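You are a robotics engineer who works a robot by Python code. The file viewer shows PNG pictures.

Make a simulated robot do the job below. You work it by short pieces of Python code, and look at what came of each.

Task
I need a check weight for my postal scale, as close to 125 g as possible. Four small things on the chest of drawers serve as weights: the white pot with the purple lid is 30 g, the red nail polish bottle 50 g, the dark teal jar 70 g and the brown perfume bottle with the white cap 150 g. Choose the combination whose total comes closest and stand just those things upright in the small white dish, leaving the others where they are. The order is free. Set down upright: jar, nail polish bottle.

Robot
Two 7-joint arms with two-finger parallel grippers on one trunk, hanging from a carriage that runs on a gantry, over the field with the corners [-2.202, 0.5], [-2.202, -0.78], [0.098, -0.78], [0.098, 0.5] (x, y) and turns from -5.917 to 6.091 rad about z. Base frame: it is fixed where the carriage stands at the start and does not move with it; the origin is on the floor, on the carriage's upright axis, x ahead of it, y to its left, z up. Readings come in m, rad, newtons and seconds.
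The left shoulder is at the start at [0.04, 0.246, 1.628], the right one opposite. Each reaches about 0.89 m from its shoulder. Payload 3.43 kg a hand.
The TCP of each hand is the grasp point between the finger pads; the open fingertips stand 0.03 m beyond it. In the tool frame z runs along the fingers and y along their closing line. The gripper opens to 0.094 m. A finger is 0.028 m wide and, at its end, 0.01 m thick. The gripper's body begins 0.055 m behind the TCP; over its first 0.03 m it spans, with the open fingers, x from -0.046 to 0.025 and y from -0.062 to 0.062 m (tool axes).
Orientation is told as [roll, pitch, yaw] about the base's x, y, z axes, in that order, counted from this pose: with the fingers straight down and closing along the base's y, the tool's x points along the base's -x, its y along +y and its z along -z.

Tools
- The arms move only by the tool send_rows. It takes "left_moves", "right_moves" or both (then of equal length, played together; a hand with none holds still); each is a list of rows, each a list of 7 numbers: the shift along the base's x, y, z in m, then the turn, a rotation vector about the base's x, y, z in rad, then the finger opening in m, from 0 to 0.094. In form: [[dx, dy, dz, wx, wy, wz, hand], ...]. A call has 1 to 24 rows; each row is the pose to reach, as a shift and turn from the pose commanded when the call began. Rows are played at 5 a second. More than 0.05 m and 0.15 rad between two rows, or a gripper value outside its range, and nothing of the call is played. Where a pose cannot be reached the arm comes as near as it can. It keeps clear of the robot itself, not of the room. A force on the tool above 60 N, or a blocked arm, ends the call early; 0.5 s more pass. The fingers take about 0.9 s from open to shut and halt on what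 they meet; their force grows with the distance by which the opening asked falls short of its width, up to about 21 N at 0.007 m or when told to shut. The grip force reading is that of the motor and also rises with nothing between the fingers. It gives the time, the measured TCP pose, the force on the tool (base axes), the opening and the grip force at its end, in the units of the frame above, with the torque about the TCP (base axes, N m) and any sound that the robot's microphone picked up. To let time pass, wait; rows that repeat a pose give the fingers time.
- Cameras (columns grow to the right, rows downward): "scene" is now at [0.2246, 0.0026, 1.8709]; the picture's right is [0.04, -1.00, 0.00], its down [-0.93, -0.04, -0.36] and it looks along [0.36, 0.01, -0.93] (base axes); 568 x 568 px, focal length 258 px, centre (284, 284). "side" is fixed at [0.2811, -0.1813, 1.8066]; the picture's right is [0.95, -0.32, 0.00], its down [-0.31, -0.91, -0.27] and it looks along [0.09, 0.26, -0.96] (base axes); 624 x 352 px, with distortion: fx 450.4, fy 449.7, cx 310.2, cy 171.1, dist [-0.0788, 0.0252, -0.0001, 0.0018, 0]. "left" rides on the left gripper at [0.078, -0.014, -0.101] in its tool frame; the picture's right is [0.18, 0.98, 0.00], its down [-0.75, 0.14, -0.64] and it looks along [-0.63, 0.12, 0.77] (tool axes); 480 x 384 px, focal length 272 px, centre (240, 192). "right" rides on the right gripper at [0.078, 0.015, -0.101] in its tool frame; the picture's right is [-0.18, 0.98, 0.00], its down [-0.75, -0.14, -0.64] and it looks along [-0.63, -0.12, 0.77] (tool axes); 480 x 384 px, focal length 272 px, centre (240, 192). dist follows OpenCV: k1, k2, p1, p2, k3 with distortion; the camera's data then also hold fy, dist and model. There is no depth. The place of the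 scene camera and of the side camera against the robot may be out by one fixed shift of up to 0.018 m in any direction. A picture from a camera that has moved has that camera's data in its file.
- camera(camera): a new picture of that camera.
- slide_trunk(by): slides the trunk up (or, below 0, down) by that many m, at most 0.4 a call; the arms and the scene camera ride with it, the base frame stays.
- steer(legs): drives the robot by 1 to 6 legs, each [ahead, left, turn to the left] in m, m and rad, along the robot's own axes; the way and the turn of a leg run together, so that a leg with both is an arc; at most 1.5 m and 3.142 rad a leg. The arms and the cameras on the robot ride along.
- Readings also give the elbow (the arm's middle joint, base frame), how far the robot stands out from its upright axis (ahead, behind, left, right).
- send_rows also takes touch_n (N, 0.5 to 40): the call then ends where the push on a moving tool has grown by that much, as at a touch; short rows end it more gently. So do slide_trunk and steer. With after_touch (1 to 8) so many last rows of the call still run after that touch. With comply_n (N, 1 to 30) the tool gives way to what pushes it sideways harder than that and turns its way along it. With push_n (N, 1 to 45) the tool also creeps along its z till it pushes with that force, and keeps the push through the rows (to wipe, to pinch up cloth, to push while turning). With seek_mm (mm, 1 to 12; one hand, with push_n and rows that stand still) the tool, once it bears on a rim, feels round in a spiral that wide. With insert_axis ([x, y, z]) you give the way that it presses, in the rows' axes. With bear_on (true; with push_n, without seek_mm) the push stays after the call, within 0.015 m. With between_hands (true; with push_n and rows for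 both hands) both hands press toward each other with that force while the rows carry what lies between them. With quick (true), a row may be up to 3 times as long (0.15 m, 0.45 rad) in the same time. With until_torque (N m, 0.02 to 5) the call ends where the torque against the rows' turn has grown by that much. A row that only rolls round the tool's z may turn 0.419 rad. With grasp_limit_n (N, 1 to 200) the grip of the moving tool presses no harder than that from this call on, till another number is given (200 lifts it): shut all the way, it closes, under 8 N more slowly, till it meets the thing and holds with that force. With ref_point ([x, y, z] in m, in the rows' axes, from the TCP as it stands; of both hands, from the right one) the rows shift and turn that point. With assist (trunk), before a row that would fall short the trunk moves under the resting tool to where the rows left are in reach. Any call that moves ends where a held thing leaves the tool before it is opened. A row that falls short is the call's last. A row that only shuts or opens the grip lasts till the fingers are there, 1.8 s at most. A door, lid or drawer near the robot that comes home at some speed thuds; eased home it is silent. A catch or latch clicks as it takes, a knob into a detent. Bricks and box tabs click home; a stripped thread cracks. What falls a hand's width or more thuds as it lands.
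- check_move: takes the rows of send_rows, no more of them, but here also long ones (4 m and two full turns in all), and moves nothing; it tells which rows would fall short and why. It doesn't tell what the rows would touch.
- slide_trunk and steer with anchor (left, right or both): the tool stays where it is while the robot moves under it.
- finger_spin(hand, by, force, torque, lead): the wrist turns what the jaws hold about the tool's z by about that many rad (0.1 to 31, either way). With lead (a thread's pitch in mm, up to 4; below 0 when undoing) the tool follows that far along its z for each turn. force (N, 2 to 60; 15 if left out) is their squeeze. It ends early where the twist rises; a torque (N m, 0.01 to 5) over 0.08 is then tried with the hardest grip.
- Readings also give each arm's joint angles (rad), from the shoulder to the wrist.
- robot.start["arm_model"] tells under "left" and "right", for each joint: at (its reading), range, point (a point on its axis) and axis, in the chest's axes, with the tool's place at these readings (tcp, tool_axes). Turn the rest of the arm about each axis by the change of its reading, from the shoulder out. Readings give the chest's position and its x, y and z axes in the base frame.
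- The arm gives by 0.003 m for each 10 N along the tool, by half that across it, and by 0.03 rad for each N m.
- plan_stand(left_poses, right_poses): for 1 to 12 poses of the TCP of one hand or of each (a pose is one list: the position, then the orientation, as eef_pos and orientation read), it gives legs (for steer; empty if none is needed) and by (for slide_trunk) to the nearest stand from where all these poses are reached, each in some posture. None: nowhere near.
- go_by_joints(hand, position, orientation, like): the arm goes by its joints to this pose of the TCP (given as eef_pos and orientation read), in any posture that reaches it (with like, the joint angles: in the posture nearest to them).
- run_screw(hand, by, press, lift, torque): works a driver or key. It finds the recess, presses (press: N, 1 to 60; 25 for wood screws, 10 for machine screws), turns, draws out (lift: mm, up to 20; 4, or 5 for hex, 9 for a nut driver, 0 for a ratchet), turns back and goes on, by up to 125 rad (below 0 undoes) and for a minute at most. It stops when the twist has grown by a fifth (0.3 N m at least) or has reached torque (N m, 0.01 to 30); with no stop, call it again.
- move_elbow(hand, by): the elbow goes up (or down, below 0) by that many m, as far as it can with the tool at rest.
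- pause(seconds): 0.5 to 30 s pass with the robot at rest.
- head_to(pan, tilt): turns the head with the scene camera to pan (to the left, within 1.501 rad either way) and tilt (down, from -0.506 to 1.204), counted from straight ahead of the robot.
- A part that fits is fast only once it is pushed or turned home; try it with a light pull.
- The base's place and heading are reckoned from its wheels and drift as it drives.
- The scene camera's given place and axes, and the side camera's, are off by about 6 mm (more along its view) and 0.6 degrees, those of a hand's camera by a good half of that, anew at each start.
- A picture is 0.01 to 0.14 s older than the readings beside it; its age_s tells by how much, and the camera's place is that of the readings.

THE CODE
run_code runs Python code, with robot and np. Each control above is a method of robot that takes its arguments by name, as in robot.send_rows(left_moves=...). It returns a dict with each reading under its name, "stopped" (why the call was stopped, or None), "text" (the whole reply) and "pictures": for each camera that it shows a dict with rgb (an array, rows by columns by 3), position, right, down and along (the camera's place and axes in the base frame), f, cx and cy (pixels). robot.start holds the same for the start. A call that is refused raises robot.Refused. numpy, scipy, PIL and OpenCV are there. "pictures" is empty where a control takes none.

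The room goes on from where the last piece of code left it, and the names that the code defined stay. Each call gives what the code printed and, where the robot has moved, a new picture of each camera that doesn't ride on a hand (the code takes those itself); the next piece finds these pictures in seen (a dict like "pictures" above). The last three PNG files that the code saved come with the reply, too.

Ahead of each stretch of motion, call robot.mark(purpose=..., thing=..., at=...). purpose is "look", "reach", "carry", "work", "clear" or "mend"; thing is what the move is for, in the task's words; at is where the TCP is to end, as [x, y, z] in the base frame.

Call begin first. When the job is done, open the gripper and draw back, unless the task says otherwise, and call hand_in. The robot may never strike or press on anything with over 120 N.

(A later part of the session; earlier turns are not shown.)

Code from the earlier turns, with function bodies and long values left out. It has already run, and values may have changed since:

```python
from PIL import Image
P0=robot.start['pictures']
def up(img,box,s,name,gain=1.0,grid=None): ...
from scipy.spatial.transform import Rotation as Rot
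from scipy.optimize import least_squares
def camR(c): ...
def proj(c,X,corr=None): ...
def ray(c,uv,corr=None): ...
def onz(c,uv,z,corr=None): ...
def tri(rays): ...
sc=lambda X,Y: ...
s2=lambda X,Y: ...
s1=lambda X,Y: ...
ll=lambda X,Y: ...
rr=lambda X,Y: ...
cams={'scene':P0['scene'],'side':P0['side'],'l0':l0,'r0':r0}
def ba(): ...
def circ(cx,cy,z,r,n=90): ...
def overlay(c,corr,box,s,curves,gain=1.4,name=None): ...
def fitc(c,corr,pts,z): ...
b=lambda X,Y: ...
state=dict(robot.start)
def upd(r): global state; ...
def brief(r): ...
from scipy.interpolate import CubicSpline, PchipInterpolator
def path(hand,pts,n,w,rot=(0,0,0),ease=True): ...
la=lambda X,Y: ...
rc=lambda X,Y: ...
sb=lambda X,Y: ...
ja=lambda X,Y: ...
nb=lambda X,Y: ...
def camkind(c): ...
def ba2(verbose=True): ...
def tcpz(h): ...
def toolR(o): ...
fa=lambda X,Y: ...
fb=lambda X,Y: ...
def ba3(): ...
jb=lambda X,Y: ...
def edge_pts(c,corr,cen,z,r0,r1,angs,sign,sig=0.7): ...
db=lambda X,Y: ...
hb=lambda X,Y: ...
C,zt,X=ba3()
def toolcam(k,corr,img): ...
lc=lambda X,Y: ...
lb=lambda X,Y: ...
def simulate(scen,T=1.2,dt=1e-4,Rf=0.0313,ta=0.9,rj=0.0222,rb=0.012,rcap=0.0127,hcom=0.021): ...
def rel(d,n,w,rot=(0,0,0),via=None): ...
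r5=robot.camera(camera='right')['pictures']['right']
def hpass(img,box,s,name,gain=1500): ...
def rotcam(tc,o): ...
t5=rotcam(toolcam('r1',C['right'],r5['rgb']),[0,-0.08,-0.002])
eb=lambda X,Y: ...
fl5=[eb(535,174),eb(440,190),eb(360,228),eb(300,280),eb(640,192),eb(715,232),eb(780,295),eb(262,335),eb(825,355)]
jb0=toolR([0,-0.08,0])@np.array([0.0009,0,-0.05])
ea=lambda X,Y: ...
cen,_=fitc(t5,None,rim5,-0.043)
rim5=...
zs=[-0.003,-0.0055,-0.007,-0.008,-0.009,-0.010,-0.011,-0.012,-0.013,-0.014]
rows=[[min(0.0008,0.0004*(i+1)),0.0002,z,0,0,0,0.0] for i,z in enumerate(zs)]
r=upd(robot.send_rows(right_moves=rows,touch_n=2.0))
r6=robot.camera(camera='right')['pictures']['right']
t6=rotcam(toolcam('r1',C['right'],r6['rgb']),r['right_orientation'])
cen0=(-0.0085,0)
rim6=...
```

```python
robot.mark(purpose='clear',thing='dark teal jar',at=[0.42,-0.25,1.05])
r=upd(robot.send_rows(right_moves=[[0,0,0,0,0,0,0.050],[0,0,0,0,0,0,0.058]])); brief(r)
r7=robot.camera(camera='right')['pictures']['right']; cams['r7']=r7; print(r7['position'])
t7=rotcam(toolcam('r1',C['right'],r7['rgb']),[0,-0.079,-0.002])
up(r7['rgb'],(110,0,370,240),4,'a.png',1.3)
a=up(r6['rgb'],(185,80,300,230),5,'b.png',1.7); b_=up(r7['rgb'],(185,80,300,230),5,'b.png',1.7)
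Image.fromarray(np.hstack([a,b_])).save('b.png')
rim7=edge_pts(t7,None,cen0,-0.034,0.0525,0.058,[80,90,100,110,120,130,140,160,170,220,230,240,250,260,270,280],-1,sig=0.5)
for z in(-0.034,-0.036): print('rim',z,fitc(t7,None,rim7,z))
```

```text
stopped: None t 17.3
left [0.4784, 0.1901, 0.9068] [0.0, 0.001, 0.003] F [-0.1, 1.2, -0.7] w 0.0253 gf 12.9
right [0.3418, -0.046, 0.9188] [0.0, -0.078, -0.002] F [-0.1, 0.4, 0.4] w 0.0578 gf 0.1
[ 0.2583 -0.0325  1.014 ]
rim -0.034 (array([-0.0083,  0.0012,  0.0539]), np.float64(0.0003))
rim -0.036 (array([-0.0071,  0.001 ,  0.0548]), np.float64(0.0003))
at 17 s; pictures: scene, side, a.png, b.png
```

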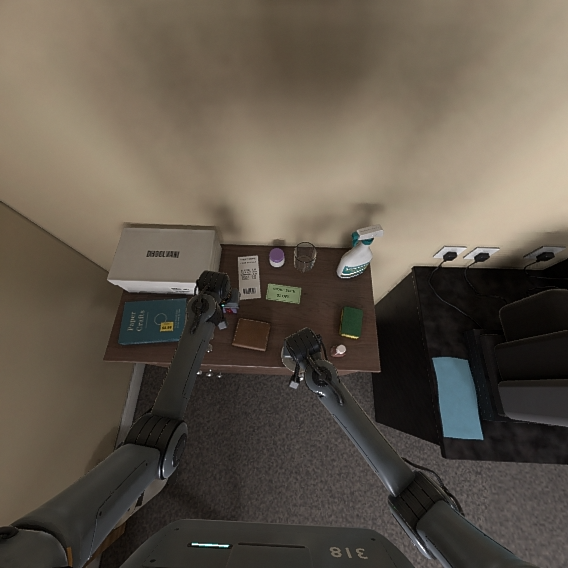

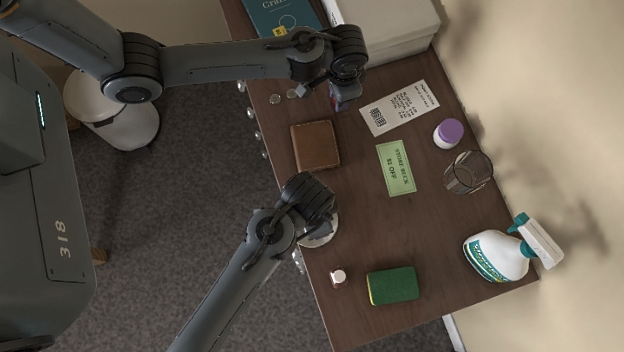

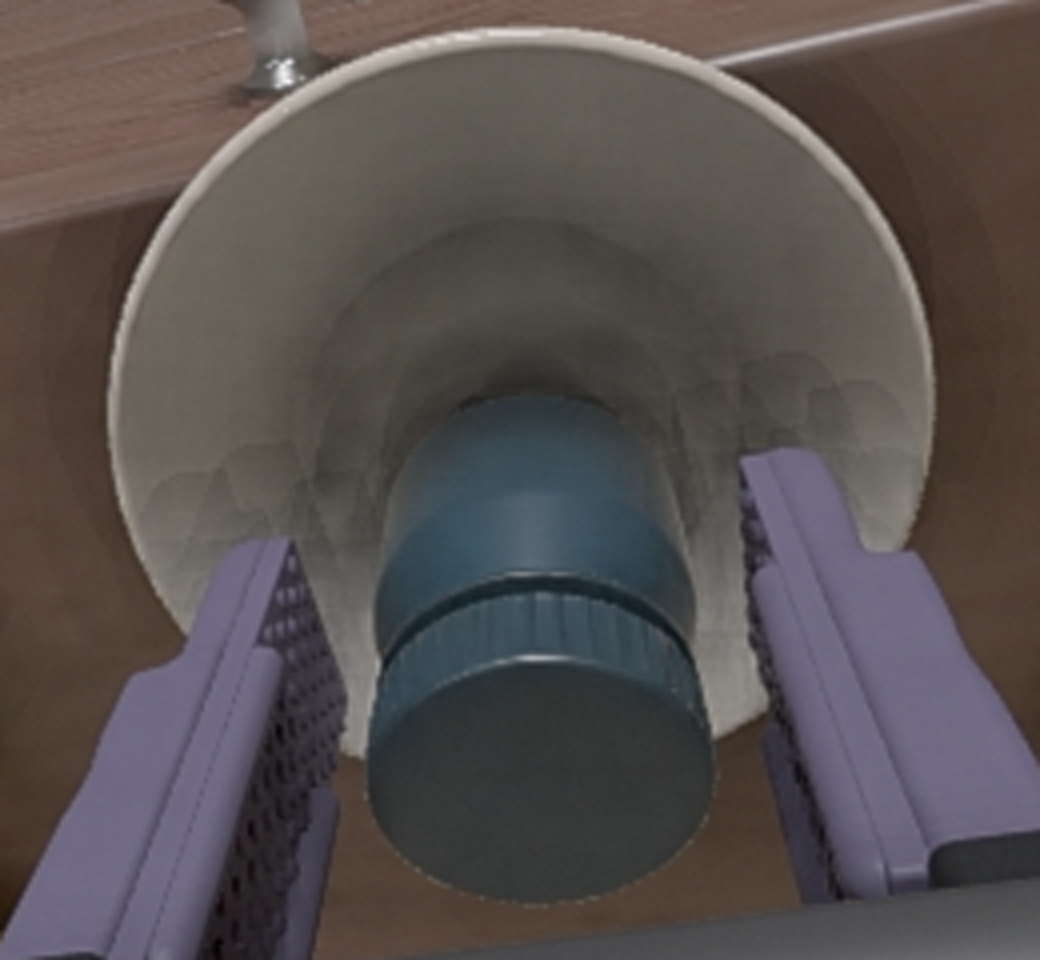

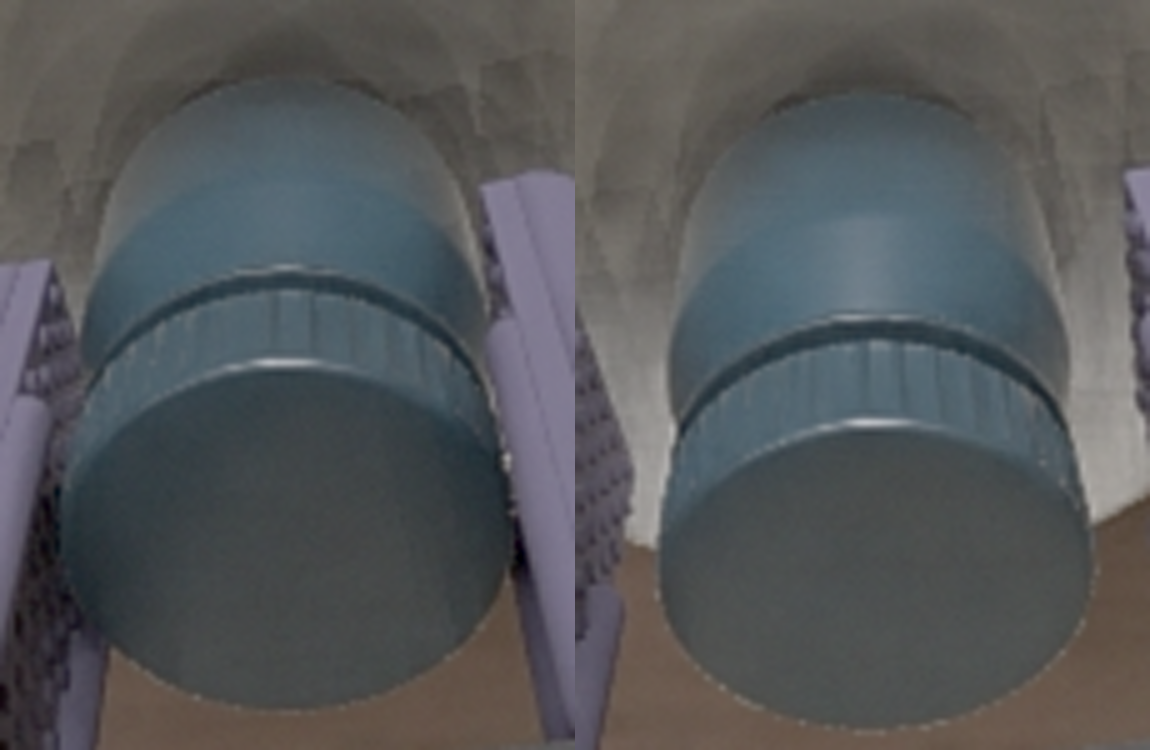

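```python
def pose_fit(cam,rings,x0,fixz=None,verbose=True):
    # rings: list of (radius,height,pts); pose: base centre + lean (about x, about y)
    def f(x):
        R=Rot.from_rotvec([x[3],x[4],0]).as_matrix(); r=[]
        for rad,h,pts in rings:
            c0=x[:3]+R[:,2]*h
            for uv in pts:
                p,d=ray(cam,uv); q=p+d*((c0-p)@R[:,2])/(d@R[:,2]); r.append((np.linalg.norm(q-c0)-rad)/0.0003)
        if fixz is not None: r.append((x[2]-fixz[0])/fixz[1])
        return r
    s=least_squares(f,x0,x_scale=[.001,.001,.001,.02,.02]); sd=np.sqrt(np.diag(np.linalg.inv(s.jac.T@s.jac)))
    if verbose: print('base',s.x[:3].round(4),'lean deg (about x,y)',np.degrees(s.x[3:]).round(1),'sd',sd[:3].round(4),np.degrees(sd[3:]).round(1),'cost',round(s.cost,1))
    return s.x
g6=lambda X,Y:(185+X/5,80+Y/5); g7=lambda X,Y:(185+(X-575)/5,80+Y/5)
top6=[g6(*p) for p in [(290,361),(200,380),(110,440),(60,540),(85,620),(130,665),(198,697),(290,712),(380,694),(465,635),(514,530),(470,430),(380,378)]]
base6=[g6(*p) for p in [(290,74),(205,92),(150,140),(110,200),(370,88),(425,130),(465,195)]]
top7=[g7(*p) for p in [(880,421),(790,438),(705,490),(659,570),(675,640),(720,685),(800,720),(870,731),(950,720),(1040,675),(1085,620),(1096,560),(1055,480),(970,436)]]
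base7=[g7(*p) for p in [(875,91),(795,108),(735,155),(695,220),(955,107),(1010,150),(1048,212)]]
t6=rotcam(toolcam('r1',C['right'],r6['rgb']),[0,-0.079,-0.002])
for H in(0.058,0.059):
    x6=pose_fit(t6,[(0.0221,0,base6),(0.0201,H,top6)],[0.005,0,-0.05,0,-0.08])
    x7=pose_fit(t7,[(0.0221,0,base7),(0.0201,H,top7)],[0.005,0,-0.05,0,0])
```

```text
base [ 0.0042  0.0004 -0.0498] lean deg (about x,y) [ 0.4 -4.2] sd [0.0002 0.0002 0.0003] [0.2 0.2] cost 11.8
base [ 0.0064  0.0011 -0.0509] lean deg (about x,y) [ 0.7 -0.5] sd [0.0002 0.0002 0.0003] [0.2 0.2] cost 6.1
base [ 0.0047  0.0003 -0.0509] lean deg (about x,y) [ 0.4 -4.5] sd [0.0002 0.0002 0.0003] [0.2 0.2] cost 12.5
base [ 0.0069  0.001  -0.0521] lean deg (about x,y) [ 0.6 -0.8] sd [0.0002 0.0002 0.0003] [0.2 0.2] cost 7.3
at 17 s; pictures: none, as the robot has not moved
```

```python
n=13
def timed(keys,n):
    ks=np.array([k[0] for k in keys],float); V=np.array([k[1] for k in keys],float)
    f=PchipInterpolator(ks,V,axis=0); return [f(i).tolist() for i in range(1,n+1)]
Rr=timed([(0,[0,0,0,0,0,0,0.058]),(1,[0,0,0.012,0,0,0,0.060]),(3,[0,-0.002,0.068,0,0.01,0,0.066]),(5,[0.008,-0.045,0.118,0,0.03,0,0.078]),(9,[0.04,-0.185,0.14,0,0.07,0,0.094]),(11,[0.05,-0.222,0.142,0,0.079,0,0.094]),(13,[0.052,-0.228,0.142,0,0.079,0,0.094])],n)
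dL=np.array([0.3135,-0.045,0.985])-np.array([0.4785,0.189,0.9075])
Lr=timed([(0,[0,0,0,0,0,0,0]),(1,[0,0,0.008,0,0,0,0]),(3,[-0.012,-0.008,0.05,0,0,0,0]),(5,[-0.045,-0.045,0.08,0,0,0,0]),(9,[-0.135,-0.17,0.086,0,0,0,0]),(11,[-0.158,-0.218,0.082,0,0,0,0]),(13,[*dL,0,0,0,0])],n)
for M in(Rr,Lr): print(np.linalg.norm(np.diff(np.vstack([np.zeros(7),M])[:,:3],axis=0),axis=1).round(3))
Rr=[x[:6]+[min(x[6],0.094)] for x in Rr]
ck=robot.check_move(left_moves=Lr,right_moves=Rr)['text']; print(ck)
if 'every row is in reach' in ck:
    robot.mark(purpose='carry',thing='red nail polish bottle',at=[0.3135,-0.045,0.915])
    r=upd(robot.send_rows(left_moves=Lr,right_moves=Rr)); brief(r)
    l4=robot.camera(camera='left')['pictures']['left']; cams['l4']=l4; print(l4['position'])
    up(l4['rgb'],(130,0,370,240),4,'a.png',1.2)
```

```text
[0.012 0.025 0.031 0.033 0.035 0.034 0.041 0.04  0.031 0.024 0.014 0.005
 0.002]
[0.008 0.02  0.025 0.027 0.032 0.035 0.042 0.042 0.036 0.031 0.022 0.012
 0.006]
right hand would fall short: row 8, 9, 10, 11, 12, 13 (row 8: the arm would meet the robot's body; short by 0.039 m and 0.017 rad; another posture of the arm reaches the last pose; with assist the robot looks for a place from which the rows are in reach)
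at 17 s; pictures: scene, side
```

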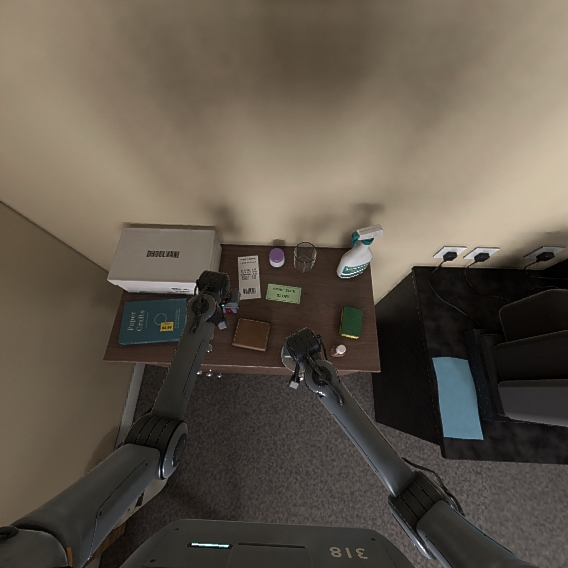

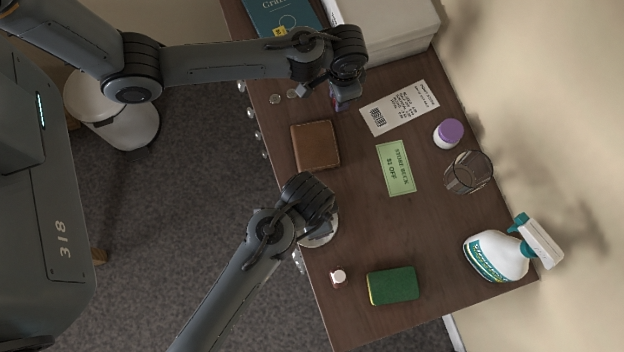

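```python
def mkR(ex,ey,ez):
    M=timed([(0,[0,0,0,0,0,0,0.058]),(1,[0,0,0.012,0,0,0,0.060]),(3,[0.002,-0.002,0.066,0,0.01,0,0.066]),(5,[0.25*ex,0.18*ey,0.85*ez,0,0.03,0,0.078]),(9,[0.82*ex,0.8*ey,ez,0,0.07,0,0.094]),(11,[0.97*ex,0.96*ey,ez,0,0.079,0,0.094]),(13,[ex,ey,ez,0,0.079,0,0.094])],n)
    return [x[:6]+[min(x[6],0.094)] for x in M]
print('R alone',robot.check_move(right_moves=Rr)['text'])
print('L alone',robot.check_move(left_moves=Lr)['text'])
for e in[(0.11,-0.23,0.125),(0.13,-0.22,0.12),(0.09,-0.23,0.115)]:
    M=mkR(*e); print(e,np.linalg.norm(np.diff(np.vstack([np.zeros(7),M])[:,:3],axis=0),axis=1).max().round(3),robot.check_move(right_moves=M)['text'],'| both:',robot.check_move(left_moves=Lr,right_moves=M)['text'])
```

```text
R alone right hand would fall short: row 8, 9, 10, 11, 12, 13 (row 8: the arm would meet the robot's body; short by 0.039 m and 0.017 rad; another posture of the arm reaches the last pose; with assist the robot looks for a place from which the rows are in reach)
L alone left hand would fall short: row 9, 10, 11, 12, 13 (row 9: the arm would meet the other arm; short by 0.03 m and 0.0 rad; the last pose is in reach with the trunk moved by -0.2 m; with assist the robot looks for a place from which the rows are in reach)
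(0.11, -0.23, 0.125) 0.044 right hand would fall short: row 8, 9, 10, 11, 12, 13 (row 8: the arm would meet the robot's body; short by 0.011 m and 0.0 rad; another posture of the arm reaches the last pose; with assist the robot looks for a place from which the rows are in reach) | both: right hand would fall short: row 8, 9, 10, 11, 12, 13 (row 8: the arm would meet the robot's body; short by 0.011 m and 0.0 rad; another posture of the arm reaches the last pose; with assist the robot looks for a place from which the rows are in reach)
(0.13, -0.22, 0.12) 0.044 right hand would fall short: row 9, 10, 11, 12, 13 (row 9: the arm would meet the robot's body; short by 0.031 m and 0.0 rad; another posture of the arm reaches the last pose; with assist the robot looks for a place from which the rows are in reach) | both: right hand would fall short: row 9, 10, 11, 12, 13 (row 9: the arm would meet the robot's body; short by 0.031 m and 0.0 rad; another posture of the arm reaches the last pose; with assist the robot looks for a place from which the rows are in reach)
(0.09, -0.23, 0.115) 0.043 right hand would fall short: row 9, 10, 11, 12, 13 (row 9: the arm would meet the robot's body; short by 0.03 m and 0.0 rad; another posture of the arm reaches the last pose; with assist the robot looks for a place from which the rows are in reach) | both: right hand would fall short: row 9, 10, 11, 12, 13 (row 9: the arm would meet the robot's body; short by 0.03 m and 0.0 rad; another posture of the arm reaches the last pose; with assist the robot looks for a place from which the rows are in reach)
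at 17 s; pictures: scene, side
```

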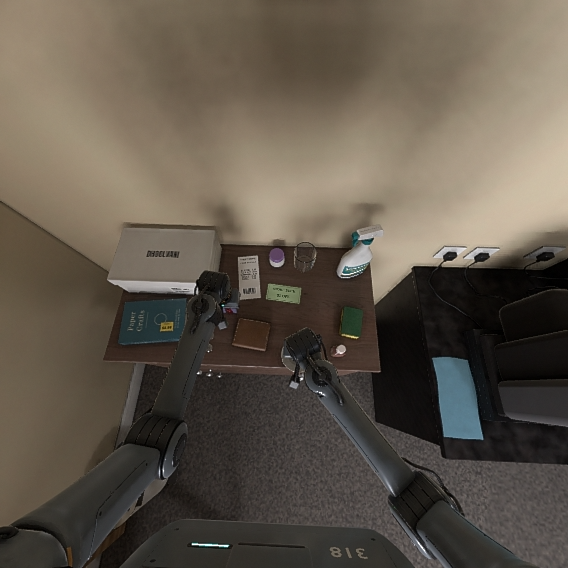

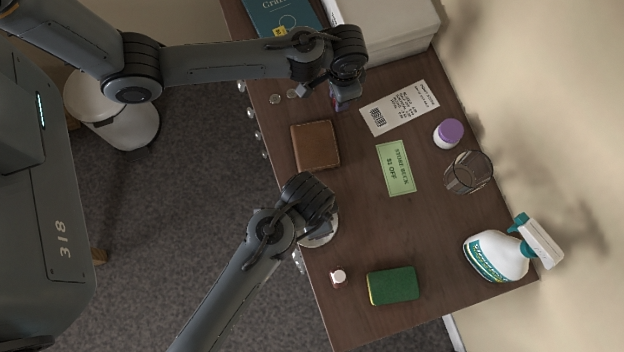

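```python
print(state['right_joint angles'],state['right_elbow'],state['left_elbow'])
def mkR2(ex,ey,ez,yaw=0,mid=(0.4,0.12)):
    M=timed([(0,[0,0,0,0,0,0,0.058]),(1,[0,0,0.012,0,0,0,0.060]),(3,[0.004,-0.002,0.066,0,0.01,0,0.066]),(5,[mid[0]*ex,mid[1]*ey,0.85*ez,0,0.03,0.25*yaw,0.078]),(9,[0.9*ex,0.75*ey,ez,0,0.07,0.8*yaw,0.094]),(11,[0.98*ex,0.95*ey,ez,0,0.079,0.96*yaw,0.094]),(13,[ex,ey,ez,0,0.079,yaw,0.094])],n)
    return [x[:6]+[min(x[6],0.094)] for x in M]
for e in[(0.16,-0.16,0.11,0),(0.17,-0.19,0.115,0),(0.17,-0.13,0.11,0),(0.12,-0.2,0.12,0.5),(0.12,-0.2,0.12,-0.5)]:
    M=mkR2(*e); print(e,np.linalg.norm(np.diff(np.vstack([np.zeros(7),M])[:,:3],axis=0),axis=1).max().round(3),robot.check_move(left_moves=Lr,right_moves=M)['text'])
```

```text
[-0.072, 0.101, -0.675, 1.665, 0.169, -1.485, 0.517] [0.0411, -0.2637, 1.1476] [0.1248, 0.2367, 1.1615]
(0.16, -0.16, 0.11, 0) 0.039 every row is in reach
(0.17, -0.19, 0.115, 0) 0.042 every row is in reach
(0.17, -0.13, 0.11, 0) 0.04 every row is in reach
(0.12, -0.2, 0.12, 0.5) 0.04 right hand would fall short: row 7, 8, 9, 10, 11, 12, 13 (row 7: the arm would meet the robot's body; short by 0.009 m and 0.017 rad; another posture of the arm reaches the last pose; with assist the robot looks for a place from which the rows are in reach)
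(0.12, -0.2, 0.12, -0.5) 0.04 every row is in reach
at 17 s; pictures: scene, side
```

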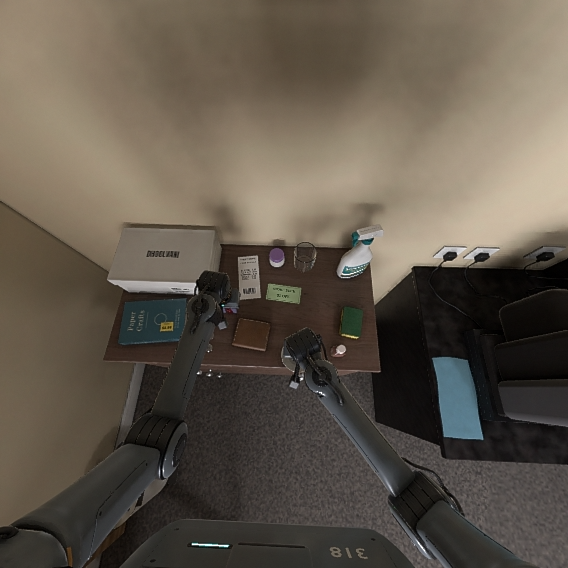

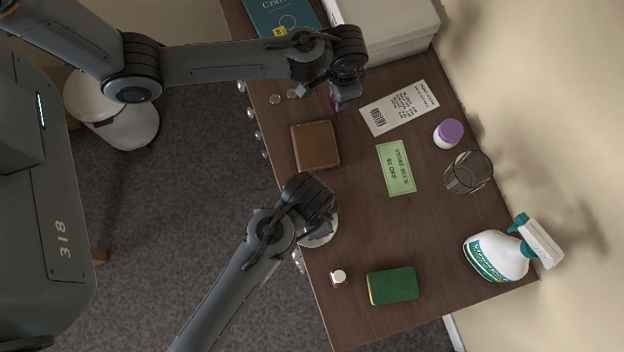

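```python
Rr=mkR2(0.165,-0.18,0.115)
ck=robot.check_move(left_moves=Lr,right_moves=Rr)['text']; print(ck)
if 'every row is in reach' in ck:
    robot.mark(purpose='carry',thing='red nail polish bottle',at=[0.3135,-0.045,0.915])
    r=upd(robot.send_rows(left_moves=Lr,right_moves=Rr)); brief(r)
    l4=robot.camera(camera='left')['pictures']['left']; cams['l4']=l4; print(l4['position'])
    up(l4['rgb'],(130,0,370,240),4,'a.png',1.2)
```

```text
every row is in reach
stopped: None t 20.7
left [0.3168, -0.0433, 0.9842] [0.0, 0.001, 0.003] F [0.1, 0.3, -0.4] w 0.0253 gf 12.3
right [0.5092, -0.2263, 1.0353] [-0.001, 0.0, 0.001] F [-0.3, 0.0, -0.4] w 0.0924 gf 0.1
[ 0.2388 -0.0586  1.0848]
at 21 s; pictures: scene, side, a.png
```

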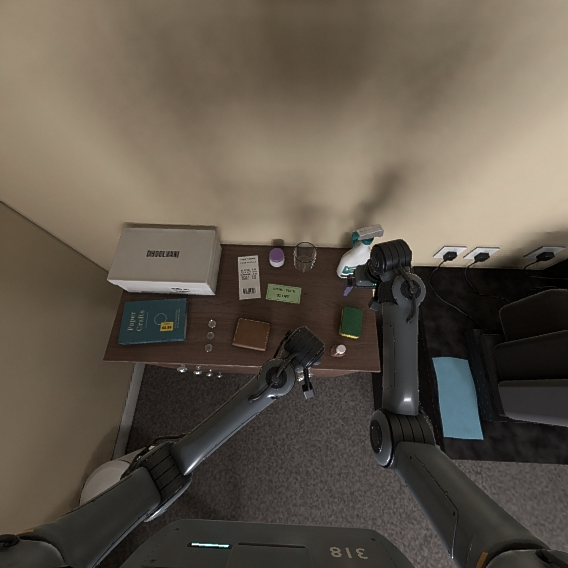

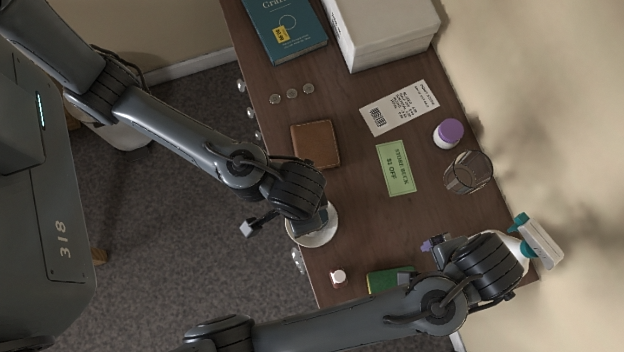

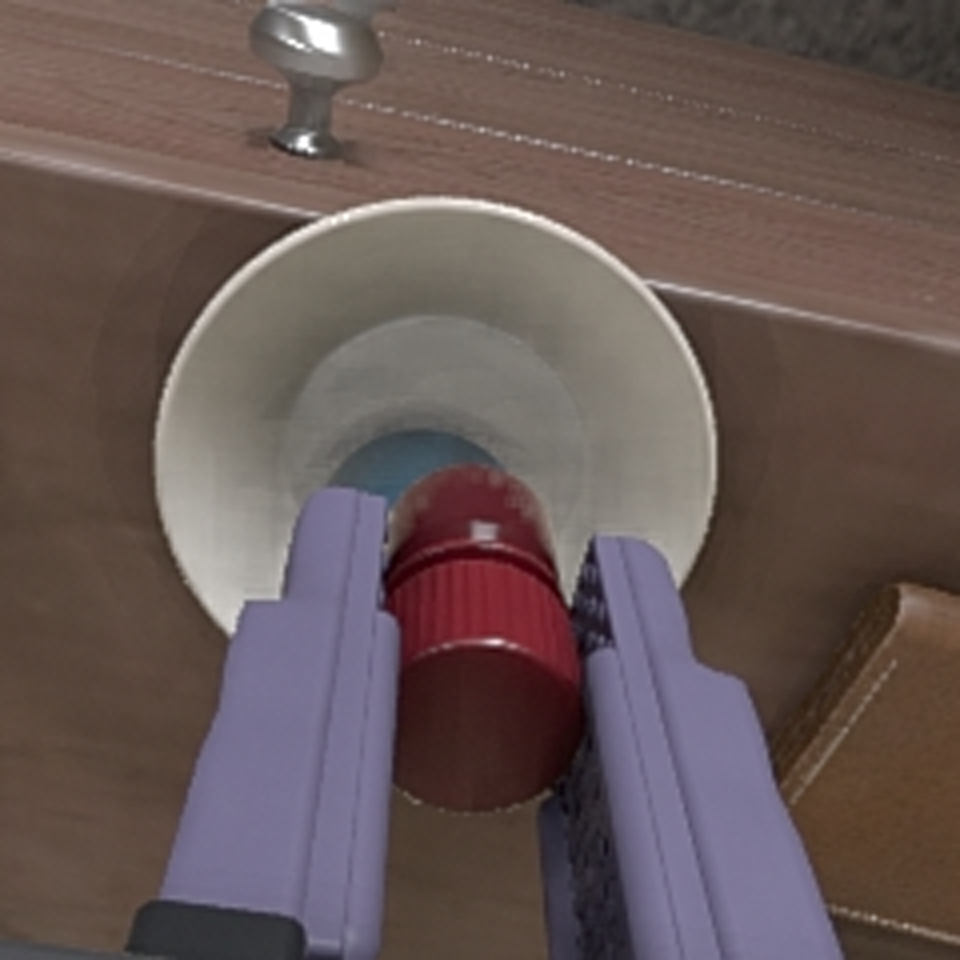

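```python
t4=rotcam(toolcam('l1',C['left'],l4['rgb']),[0,0.001,0.002])
ha=lambda X,Y:(130+X/4,Y/4)
rim=[ha(*p) for p in [(154,450),(180,350),(240,272),(330,214),(435,195),(540,215),(630,270),(695,360),(718,460),(705,540),(165,540),(215,622)]]
cen,_=fitc(t4,None,rim,-0.101); print(cen)
rim=edge_pts(t4,None,cen[:2],-0.101,cen[2]-0.0012,cen[2]+0.003,[70,80,90,100,110,120,130,140,165,180,195,220,230,240,250,260,270,280,290,300],-1,sig=0.5)
for z in(-0.098,-0.100,-0.102,-0.104): print('rim',z,fitc(t4,None,rim,z))
fl=[ha(*p) for p in [(435,314),(360,332),(305,380),(280,450),(510,335),(565,395),(588,470)]]
for z in(-0.116,-0.118,-0.120): print('floor',z,fitc(t4,None,fl,z))
up(l4['rgb'],(200,90,290,160),12,'a.png',1.2)
```

```text
[ 0.0197 -0.002   0.055 ]
rim -0.098 (array([ 0.0184, -0.0021,  0.0542]), np.float64(0.0019))
rim -0.1 (array([ 0.0194, -0.0019,  0.0547]), np.float64(0.0019))
rim -0.102 (array([ 0.0203, -0.0018,  0.0553]), np.float64(0.0019))
rim -0.104 (array([ 0.0213, -0.0016,  0.0559]), np.float64(0.0019))
floor -0.116 (array([ 0.0204, -0.0027,  0.0319]), np.float64(0.0007))
floor -0.118 (array([ 0.0213, -0.0025,  0.0322]), np.float64(0.0007))
floor -0.12 (array([ 0.0222, -0.0024,  0.0325]), np.float64(0.0007))
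at 21 s; pictures: a.png
```

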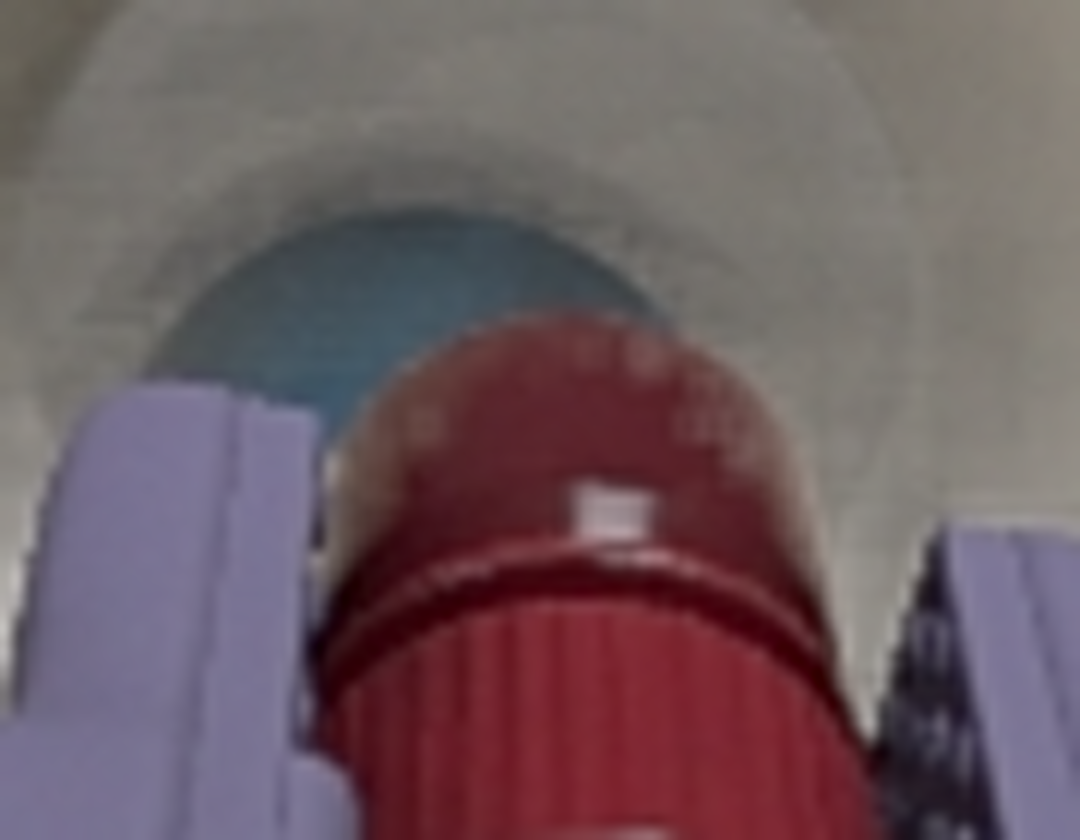

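```python
hz=lambda X,Y:(200+X/12,90+Y/12)
def fitfix(c,pts,z,rad,x0):
    Q=np.array([onz(c,p,z) for p in pts])[:,:2]
    s=least_squares(lambda x:np.linalg.norm(Q-x,axis=1)-rad,x0); return s.x.round(4),np.abs(s.fun).max().round(4)
jb4=[hz(*p) for p in [(143,372),(200,300),(290,237),(410,205),(510,220),(600,268),(668,328)]]
nb4=[hz(*p) for p in [(335,470),(375,395),(450,340),(560,310),(660,330),(750,395),(805,480)]]
for z in(-0.114,-0.116,-0.118,-0.120): print('jar',z,fitfix(t4,jb4,z,0.0221,[0.034,0]),fitc(t4,None,jb4,z))
for z in(-0.046,-0.048,-0.050): print('np base',z,fitc(t4,None,nb4,z))
nt4=[ha(*p) for p in [(475,641),(430,652),(530,653),(570,690),(400,790),(435,806),(475,812),(520,806),(560,780)]]
for z in(0,-0.002,-0.004): print('np top',z,fitc(t4,None,nt4,z),fitfix(t4,nt4,z,0.0126,[0,0]))
rimh=[ha(*p) for p in [(154,450),(180,350),(240,272),(330,214),(435,195),(540,215),(630,270),(695,360),(718,460),(705,540),(165,540),(215,622)]]
for z in(-0.098,-0.100,-0.102): print('rim',z,fitc(t4,None,rimh,z))
```

```text
jar -0.114 (array([ 0.0325, -0.003 ]), np.float64(0.0004)) (array([ 0.0316, -0.0032,  0.0214]), np.float64(0.0002))
jar -0.116 (array([ 0.0333, -0.0029]), np.float64(0.0004)) (array([ 0.0327, -0.0031,  0.0216]), np.float64(0.0002))
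jar -0.118 (array([ 0.034 , -0.0029]), np.float64(0.0003)) (array([ 0.0337, -0.003 ,  0.0218]), np.float64(0.0003))
jar -0.12 (array([ 0.0348, -0.0028]), np.float64(0.0003)) (array([ 0.0347, -0.0028,  0.022 ]), np.float64(0.0003))
np base -0.046 (array([-0.0017, -0.0004,  0.0119]), np.float64(0.0002))
np base -0.048 (array([-0.0006, -0.0002,  0.012 ]), np.float64(0.0002))
np base -0.05 (array([0.0004, 0.0001, 0.0122]), np.float64(0.0002))
np top 0 (array([-0.0016, -0.0001,  0.0122]), np.float64(0.0002)) (array([-0.0016, -0.0003]), np.float64(0.0006))
np top -0.002 (array([-0.0001,  0.0002,  0.0125]), np.float64(0.0002)) (array([-0.0001,  0.0002]), np.float64(0.0003))
np top -0.004 (array([0.0014, 0.0006, 0.0127]), np.float64(0.0002)) (array([0.0014, 0.0006]), np.float64(0.0003))
rim -0.098 (array([ 0.0183, -0.0023,  0.0542]), np.float64(0.0005))
rim -0.1 (array([ 0.0192, -0.0021,  0.0548]), np.float64(0.0005))
rim -0.102 (array([ 0.0202, -0.002 ,  0.0553]), np.float64(0.0005))
at 21 s; pictures: none, as the robot has not moved
```

```python
robot.mark(purpose='carry',thing='red nail polish bottle',at=[0.3125,-0.045,0.916])
rows=[[-0.002,-0.0008,-0.006,0,0,0,0],[-0.0035,-0.0015,-0.018,0,0,0,0],[-0.0038,-0.0015,-0.032,0,0,0,0],[-0.0036,-0.0015,-0.045,0,0,0,0],[-0.0033,-0.0015,-0.053,0,0,0,0],[-0.003,-0.0015,-0.057,0,0,0,0]]
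r=upd(robot.send_rows(left_moves=rows)); brief(r)
l5=robot.camera(camera='left')['pictures']['left']; cams['l5']=l5; print(l5['position'])
t5l=rotcam(toolcam('l1',C['left'],l5['rgb']),[0,0.001,0.002])
overlay(t5l,None,(110,30,390,270),4,[circ(0.0222,-0.0007,-0.0425,0.0545),circ(0.0222,-0.0007,-0.06,0.0315),circ(0.0366,-0.0014,-0.06,0.0221),circ(0.0362,-0.0014,-0.002,0.0201)],1.2,'a.png')
```

```text
stopped: None t 22.3
left [0.3126, -0.0463, 0.9286] [0.0, 0.001, 0.003] F [0.1, 0.2, -1.0] w 0.0253 gf 12.6
right [0.5091, -0.2258, 1.0352] [-0.001, 0.0, 0.001] F [0.4, -1.1, 0.2] w 0.0924 gf 0.0
[ 0.2359 -0.061   1.0295]
at 22 s; pictures: scene, side, a.png
```

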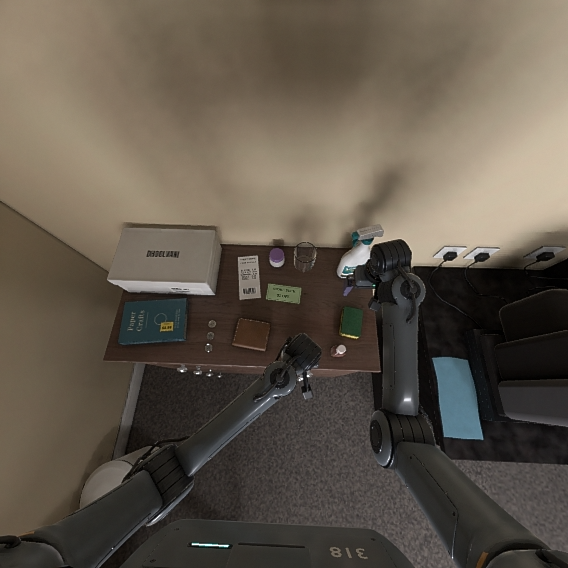

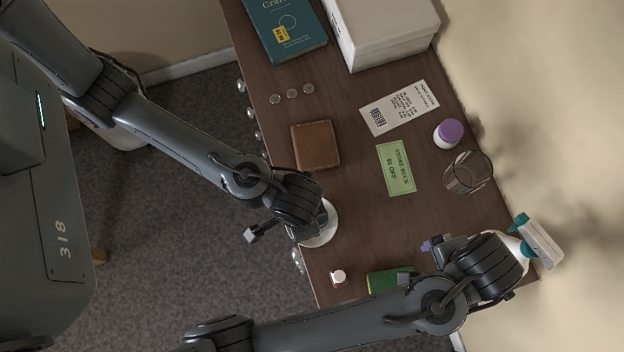

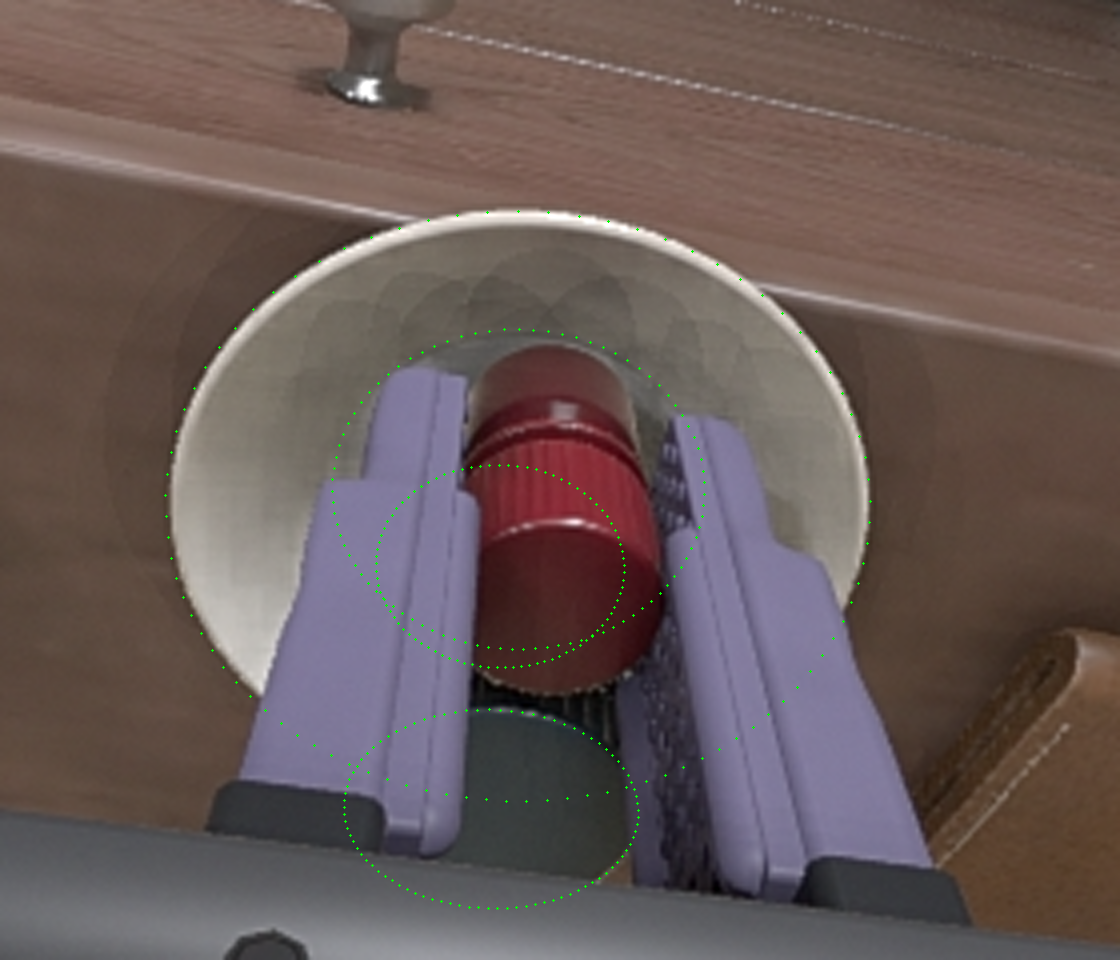

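```python
zs=[-0.004,-0.007,-0.009,-0.010,-0.011,-0.012,-0.013,-0.014,-0.015,-0.016]
rows=[[min(0.0008,0.0004*(i+1)),0.0,z,0,0,0,0.0] for i,z in enumerate(zs)]
r=upd(robot.send_rows(left_moves=rows,touch_n=2.0)); brief(r); print(r['left_torque'])
l6=robot.camera(camera='left')['pictures']['left']; cams['l6']=l6; print(l6['position'])
t6l=rotcam(toolcam('l1',C['left'],l6['rgb']),[0,0.001,0.002])
rim=edge_pts(t6l,None,(0.0215,-0.0007),-0.031,0.0532,0.058,[90,100,110,120,130,140,165,180,195,220,230,240,250,260,270,280,290],-1,sig=0.5)
for z in(-0.028,-0.030,-0.032,-0.034): print('rim',z,fitc(t6l,None,rim,z))
up(l6['rgb'],(110,30,390,270),4,'a.png',1.2)
```

```text
stopped: stopped in row 8 (left hand): the force on the tool changed by as much as was asked; the commanded pose now lies on the row's line, as far along as the tool got t 24.4
left [0.3127, -0.0444, 0.9165] [0.0, 0.001, 0.001] F [-0.5, 0.5, -0.3] w 0.0253 gf 11.9
right [0.5091, -0.2259, 1.0352] [-0.001, 0.0, 0.001] F [-0.7, -0.3, 0.2] w 0.0924 gf 0.2
[0.0, 0.01, 0.02]
[ 0.2365 -0.0596  1.0161]
rim -0.028 (array([ 0.0195, -0.0006,  0.053 ]), np.float64(0.0003))
rim -0.03 (array([ 0.021 , -0.0003,  0.0538]), np.float64(0.0003))
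rim -0.032 (array([ 0.0225, -0.    ,  0.0547]), np.float64(0.0003))
rim -0.034 (array([0.024 , 0.0002, 0.0555]), np.float64(0.0003))
at 24 s; pictures: scene, side, a.png
```

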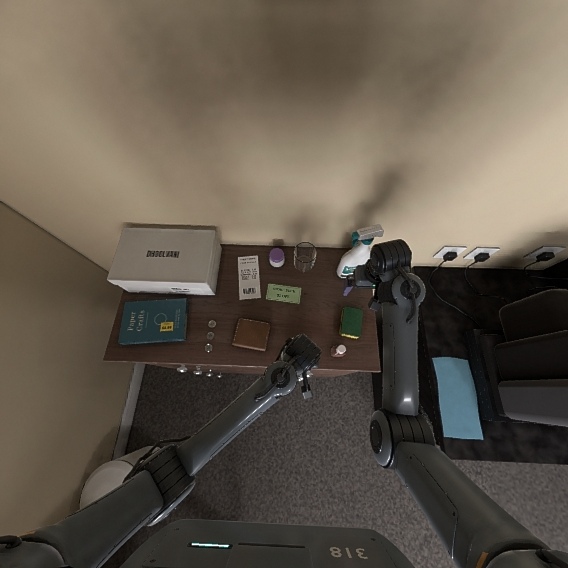

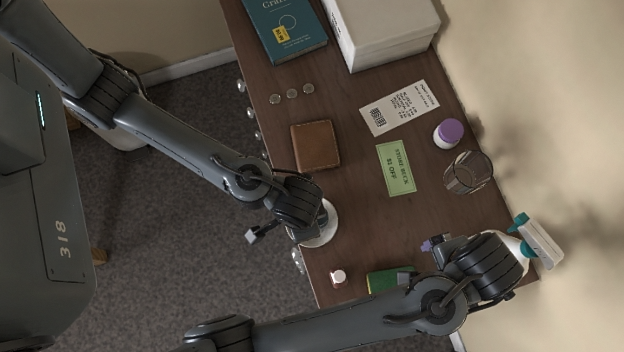

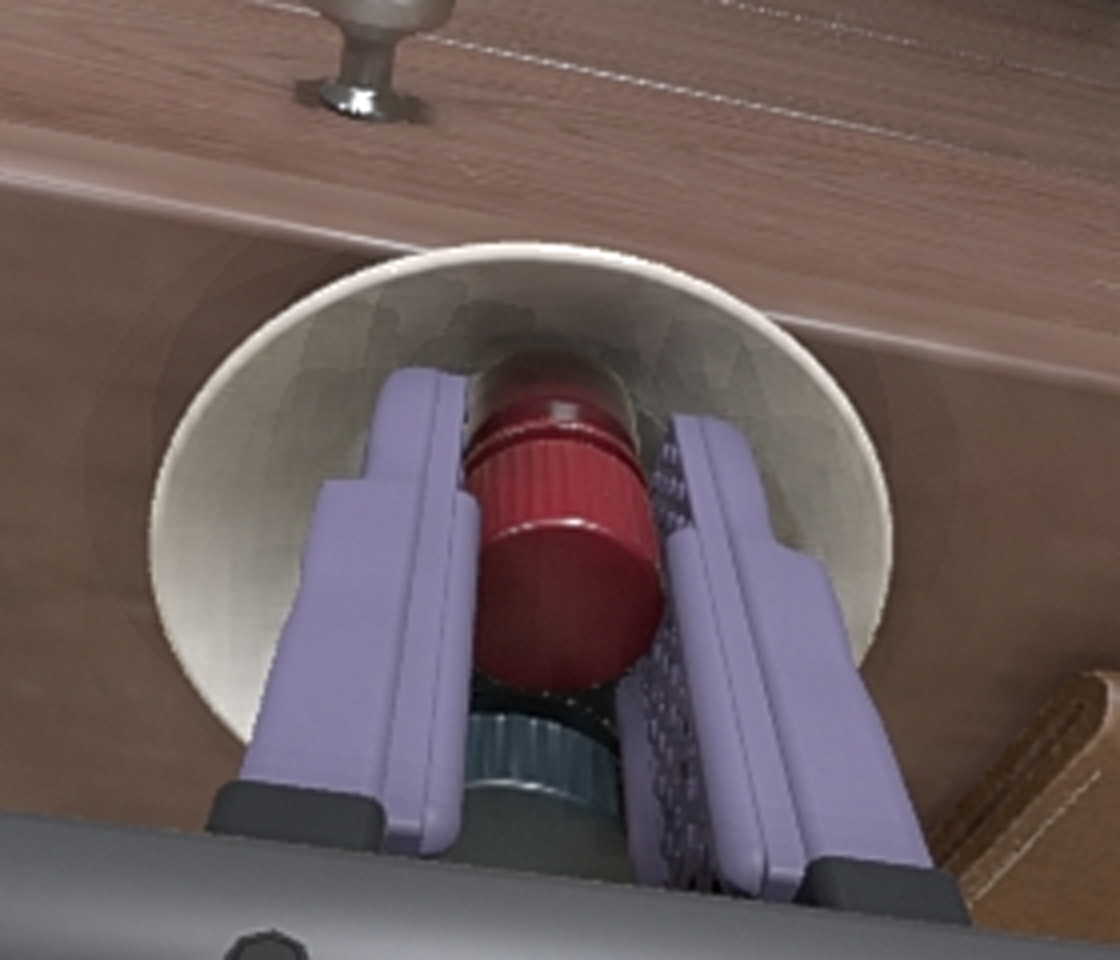

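```python
robot.mark(purpose='clear',thing='red nail polish bottle',at=[0.42,0.13,1.04])
r=upd(robot.send_rows(left_moves=[[0,0,0,0,0,0,0.031],[0,0,0,0,0,0,0.038]])); brief(r)
l7=robot.camera(camera='left')['pictures']['left']; cams['l7']=l7; print(l7['position'])
t7l=rotcam(toolcam('l1',C['left'],l7['rgb']),[0,0.001,0.002])
a=up(l6['rgb'],(205,100,295,250),6,'a.png',1.4); b_=up(l7['rgb'],(205,100,295,250),6,'a.png',1.4)
Image.fromarray(np.hstack([a,b_])).save('a.png')
```

```text
stopped: None t 25.6
left [0.3126, -0.0444, 0.9164] [0.0, 0.001, 0.003] F [0.4, 0.6, 0.4] w 0.0384 gf 0.0
right [0.5091, -0.2258, 1.0352] [-0.001, 0.0, 0.001] F [-0.1, -0.5, 0.9] w 0.0924 gf 0.0
[ 0.2365 -0.0596  1.0161]
at 26 s; pictures: scene, side, a.png
```

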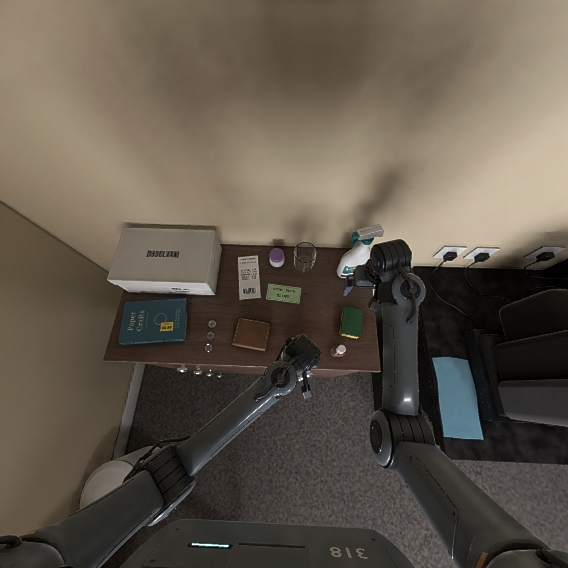

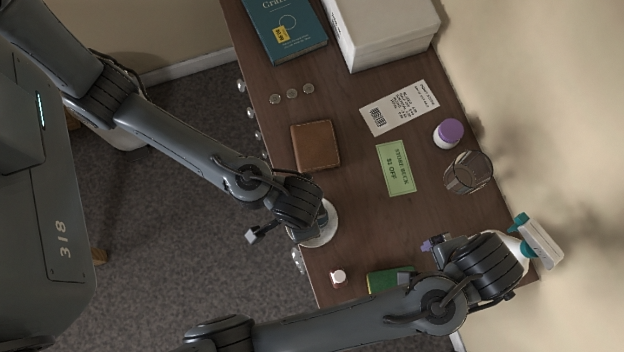

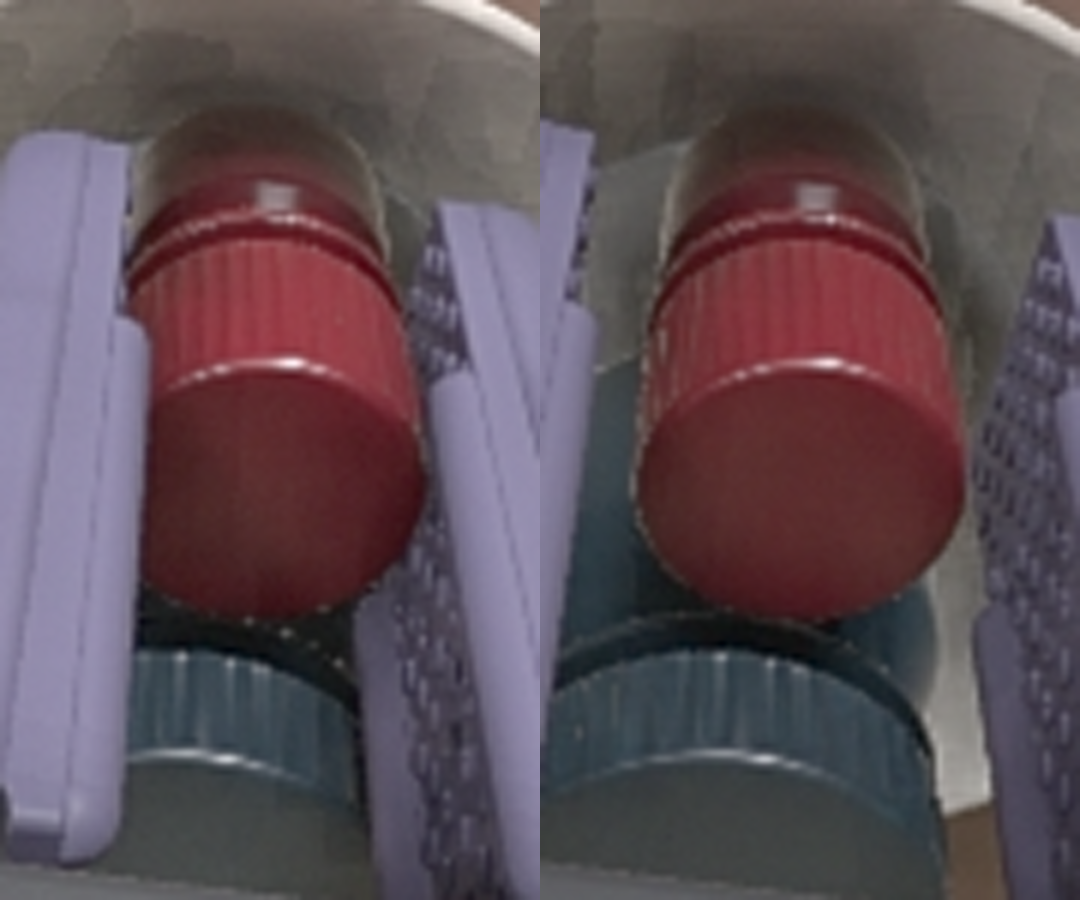

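```python
M=timed([(0,[0,0,0,0,0,0,0.038]),(1,[0,0,0.011,0,0,0,0.040]),(3,[0,0.001,0.064,0,0,0,0.052]),(5,[0.04,0.035,0.105,0,0,0,0.075]),(8,[0.125,0.145,0.12,0,0,0,0.094]),(10,[0.14,0.17,0.12,0,0,0,0.094])],10)
M=[x[:6]+[min(x[6],0.094)] for x in M]
print(np.linalg.norm(np.diff(np.vstack([np.zeros(7),M])[:,:3],axis=0),axis=1).round(3))
ck=robot.check_move(left_moves=M)['text']; print(ck)
if 'every row is in reach' in ck:
    robot.mark(purpose='clear',thing='red nail polish bottle',at=[0.453,0.125,1.036])
    r=upd(robot.send_rows(left_moves=M)); brief(r); print(r['text'])
    sF=robot.camera(camera='side')['pictures']['side']; cF=robot.camera(camera='scene')['pictures']['scene']
    a=up(sF['rgb'],(275,185,350,260),8,'a.png',1.2); b_=up(cF['rgb'],(273,330,323,380),12,'a.png',1.2)
    Image.fromarray(np.hstack([a,b_])).save('a.png')
    Image.fromarray(np.vstack([P0['side']['rgb'],sF['rgb'],np.clip(3*np.abs(P0['side']['rgb'].astype(int)-sF['rgb']),0,255).astype(np.uint8)])).save('b.png')
```

```text
[0.011 0.024 0.029 0.03  0.038 0.046 0.055 0.038 0.019 0.01 ]
every row is in reach
Traceback (most recent call last):
  File "code41", line 8, in <module>
    r=upd(robot.send_rows(left_moves=M)); brief(r); print(r['text'])
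          ~~~~~~~~~~~~~~~^^^^^^^^^^^^^^
Refused: row 7 steps farther than a row can; nothing moved
at 26 s; pictures: scene, side
```

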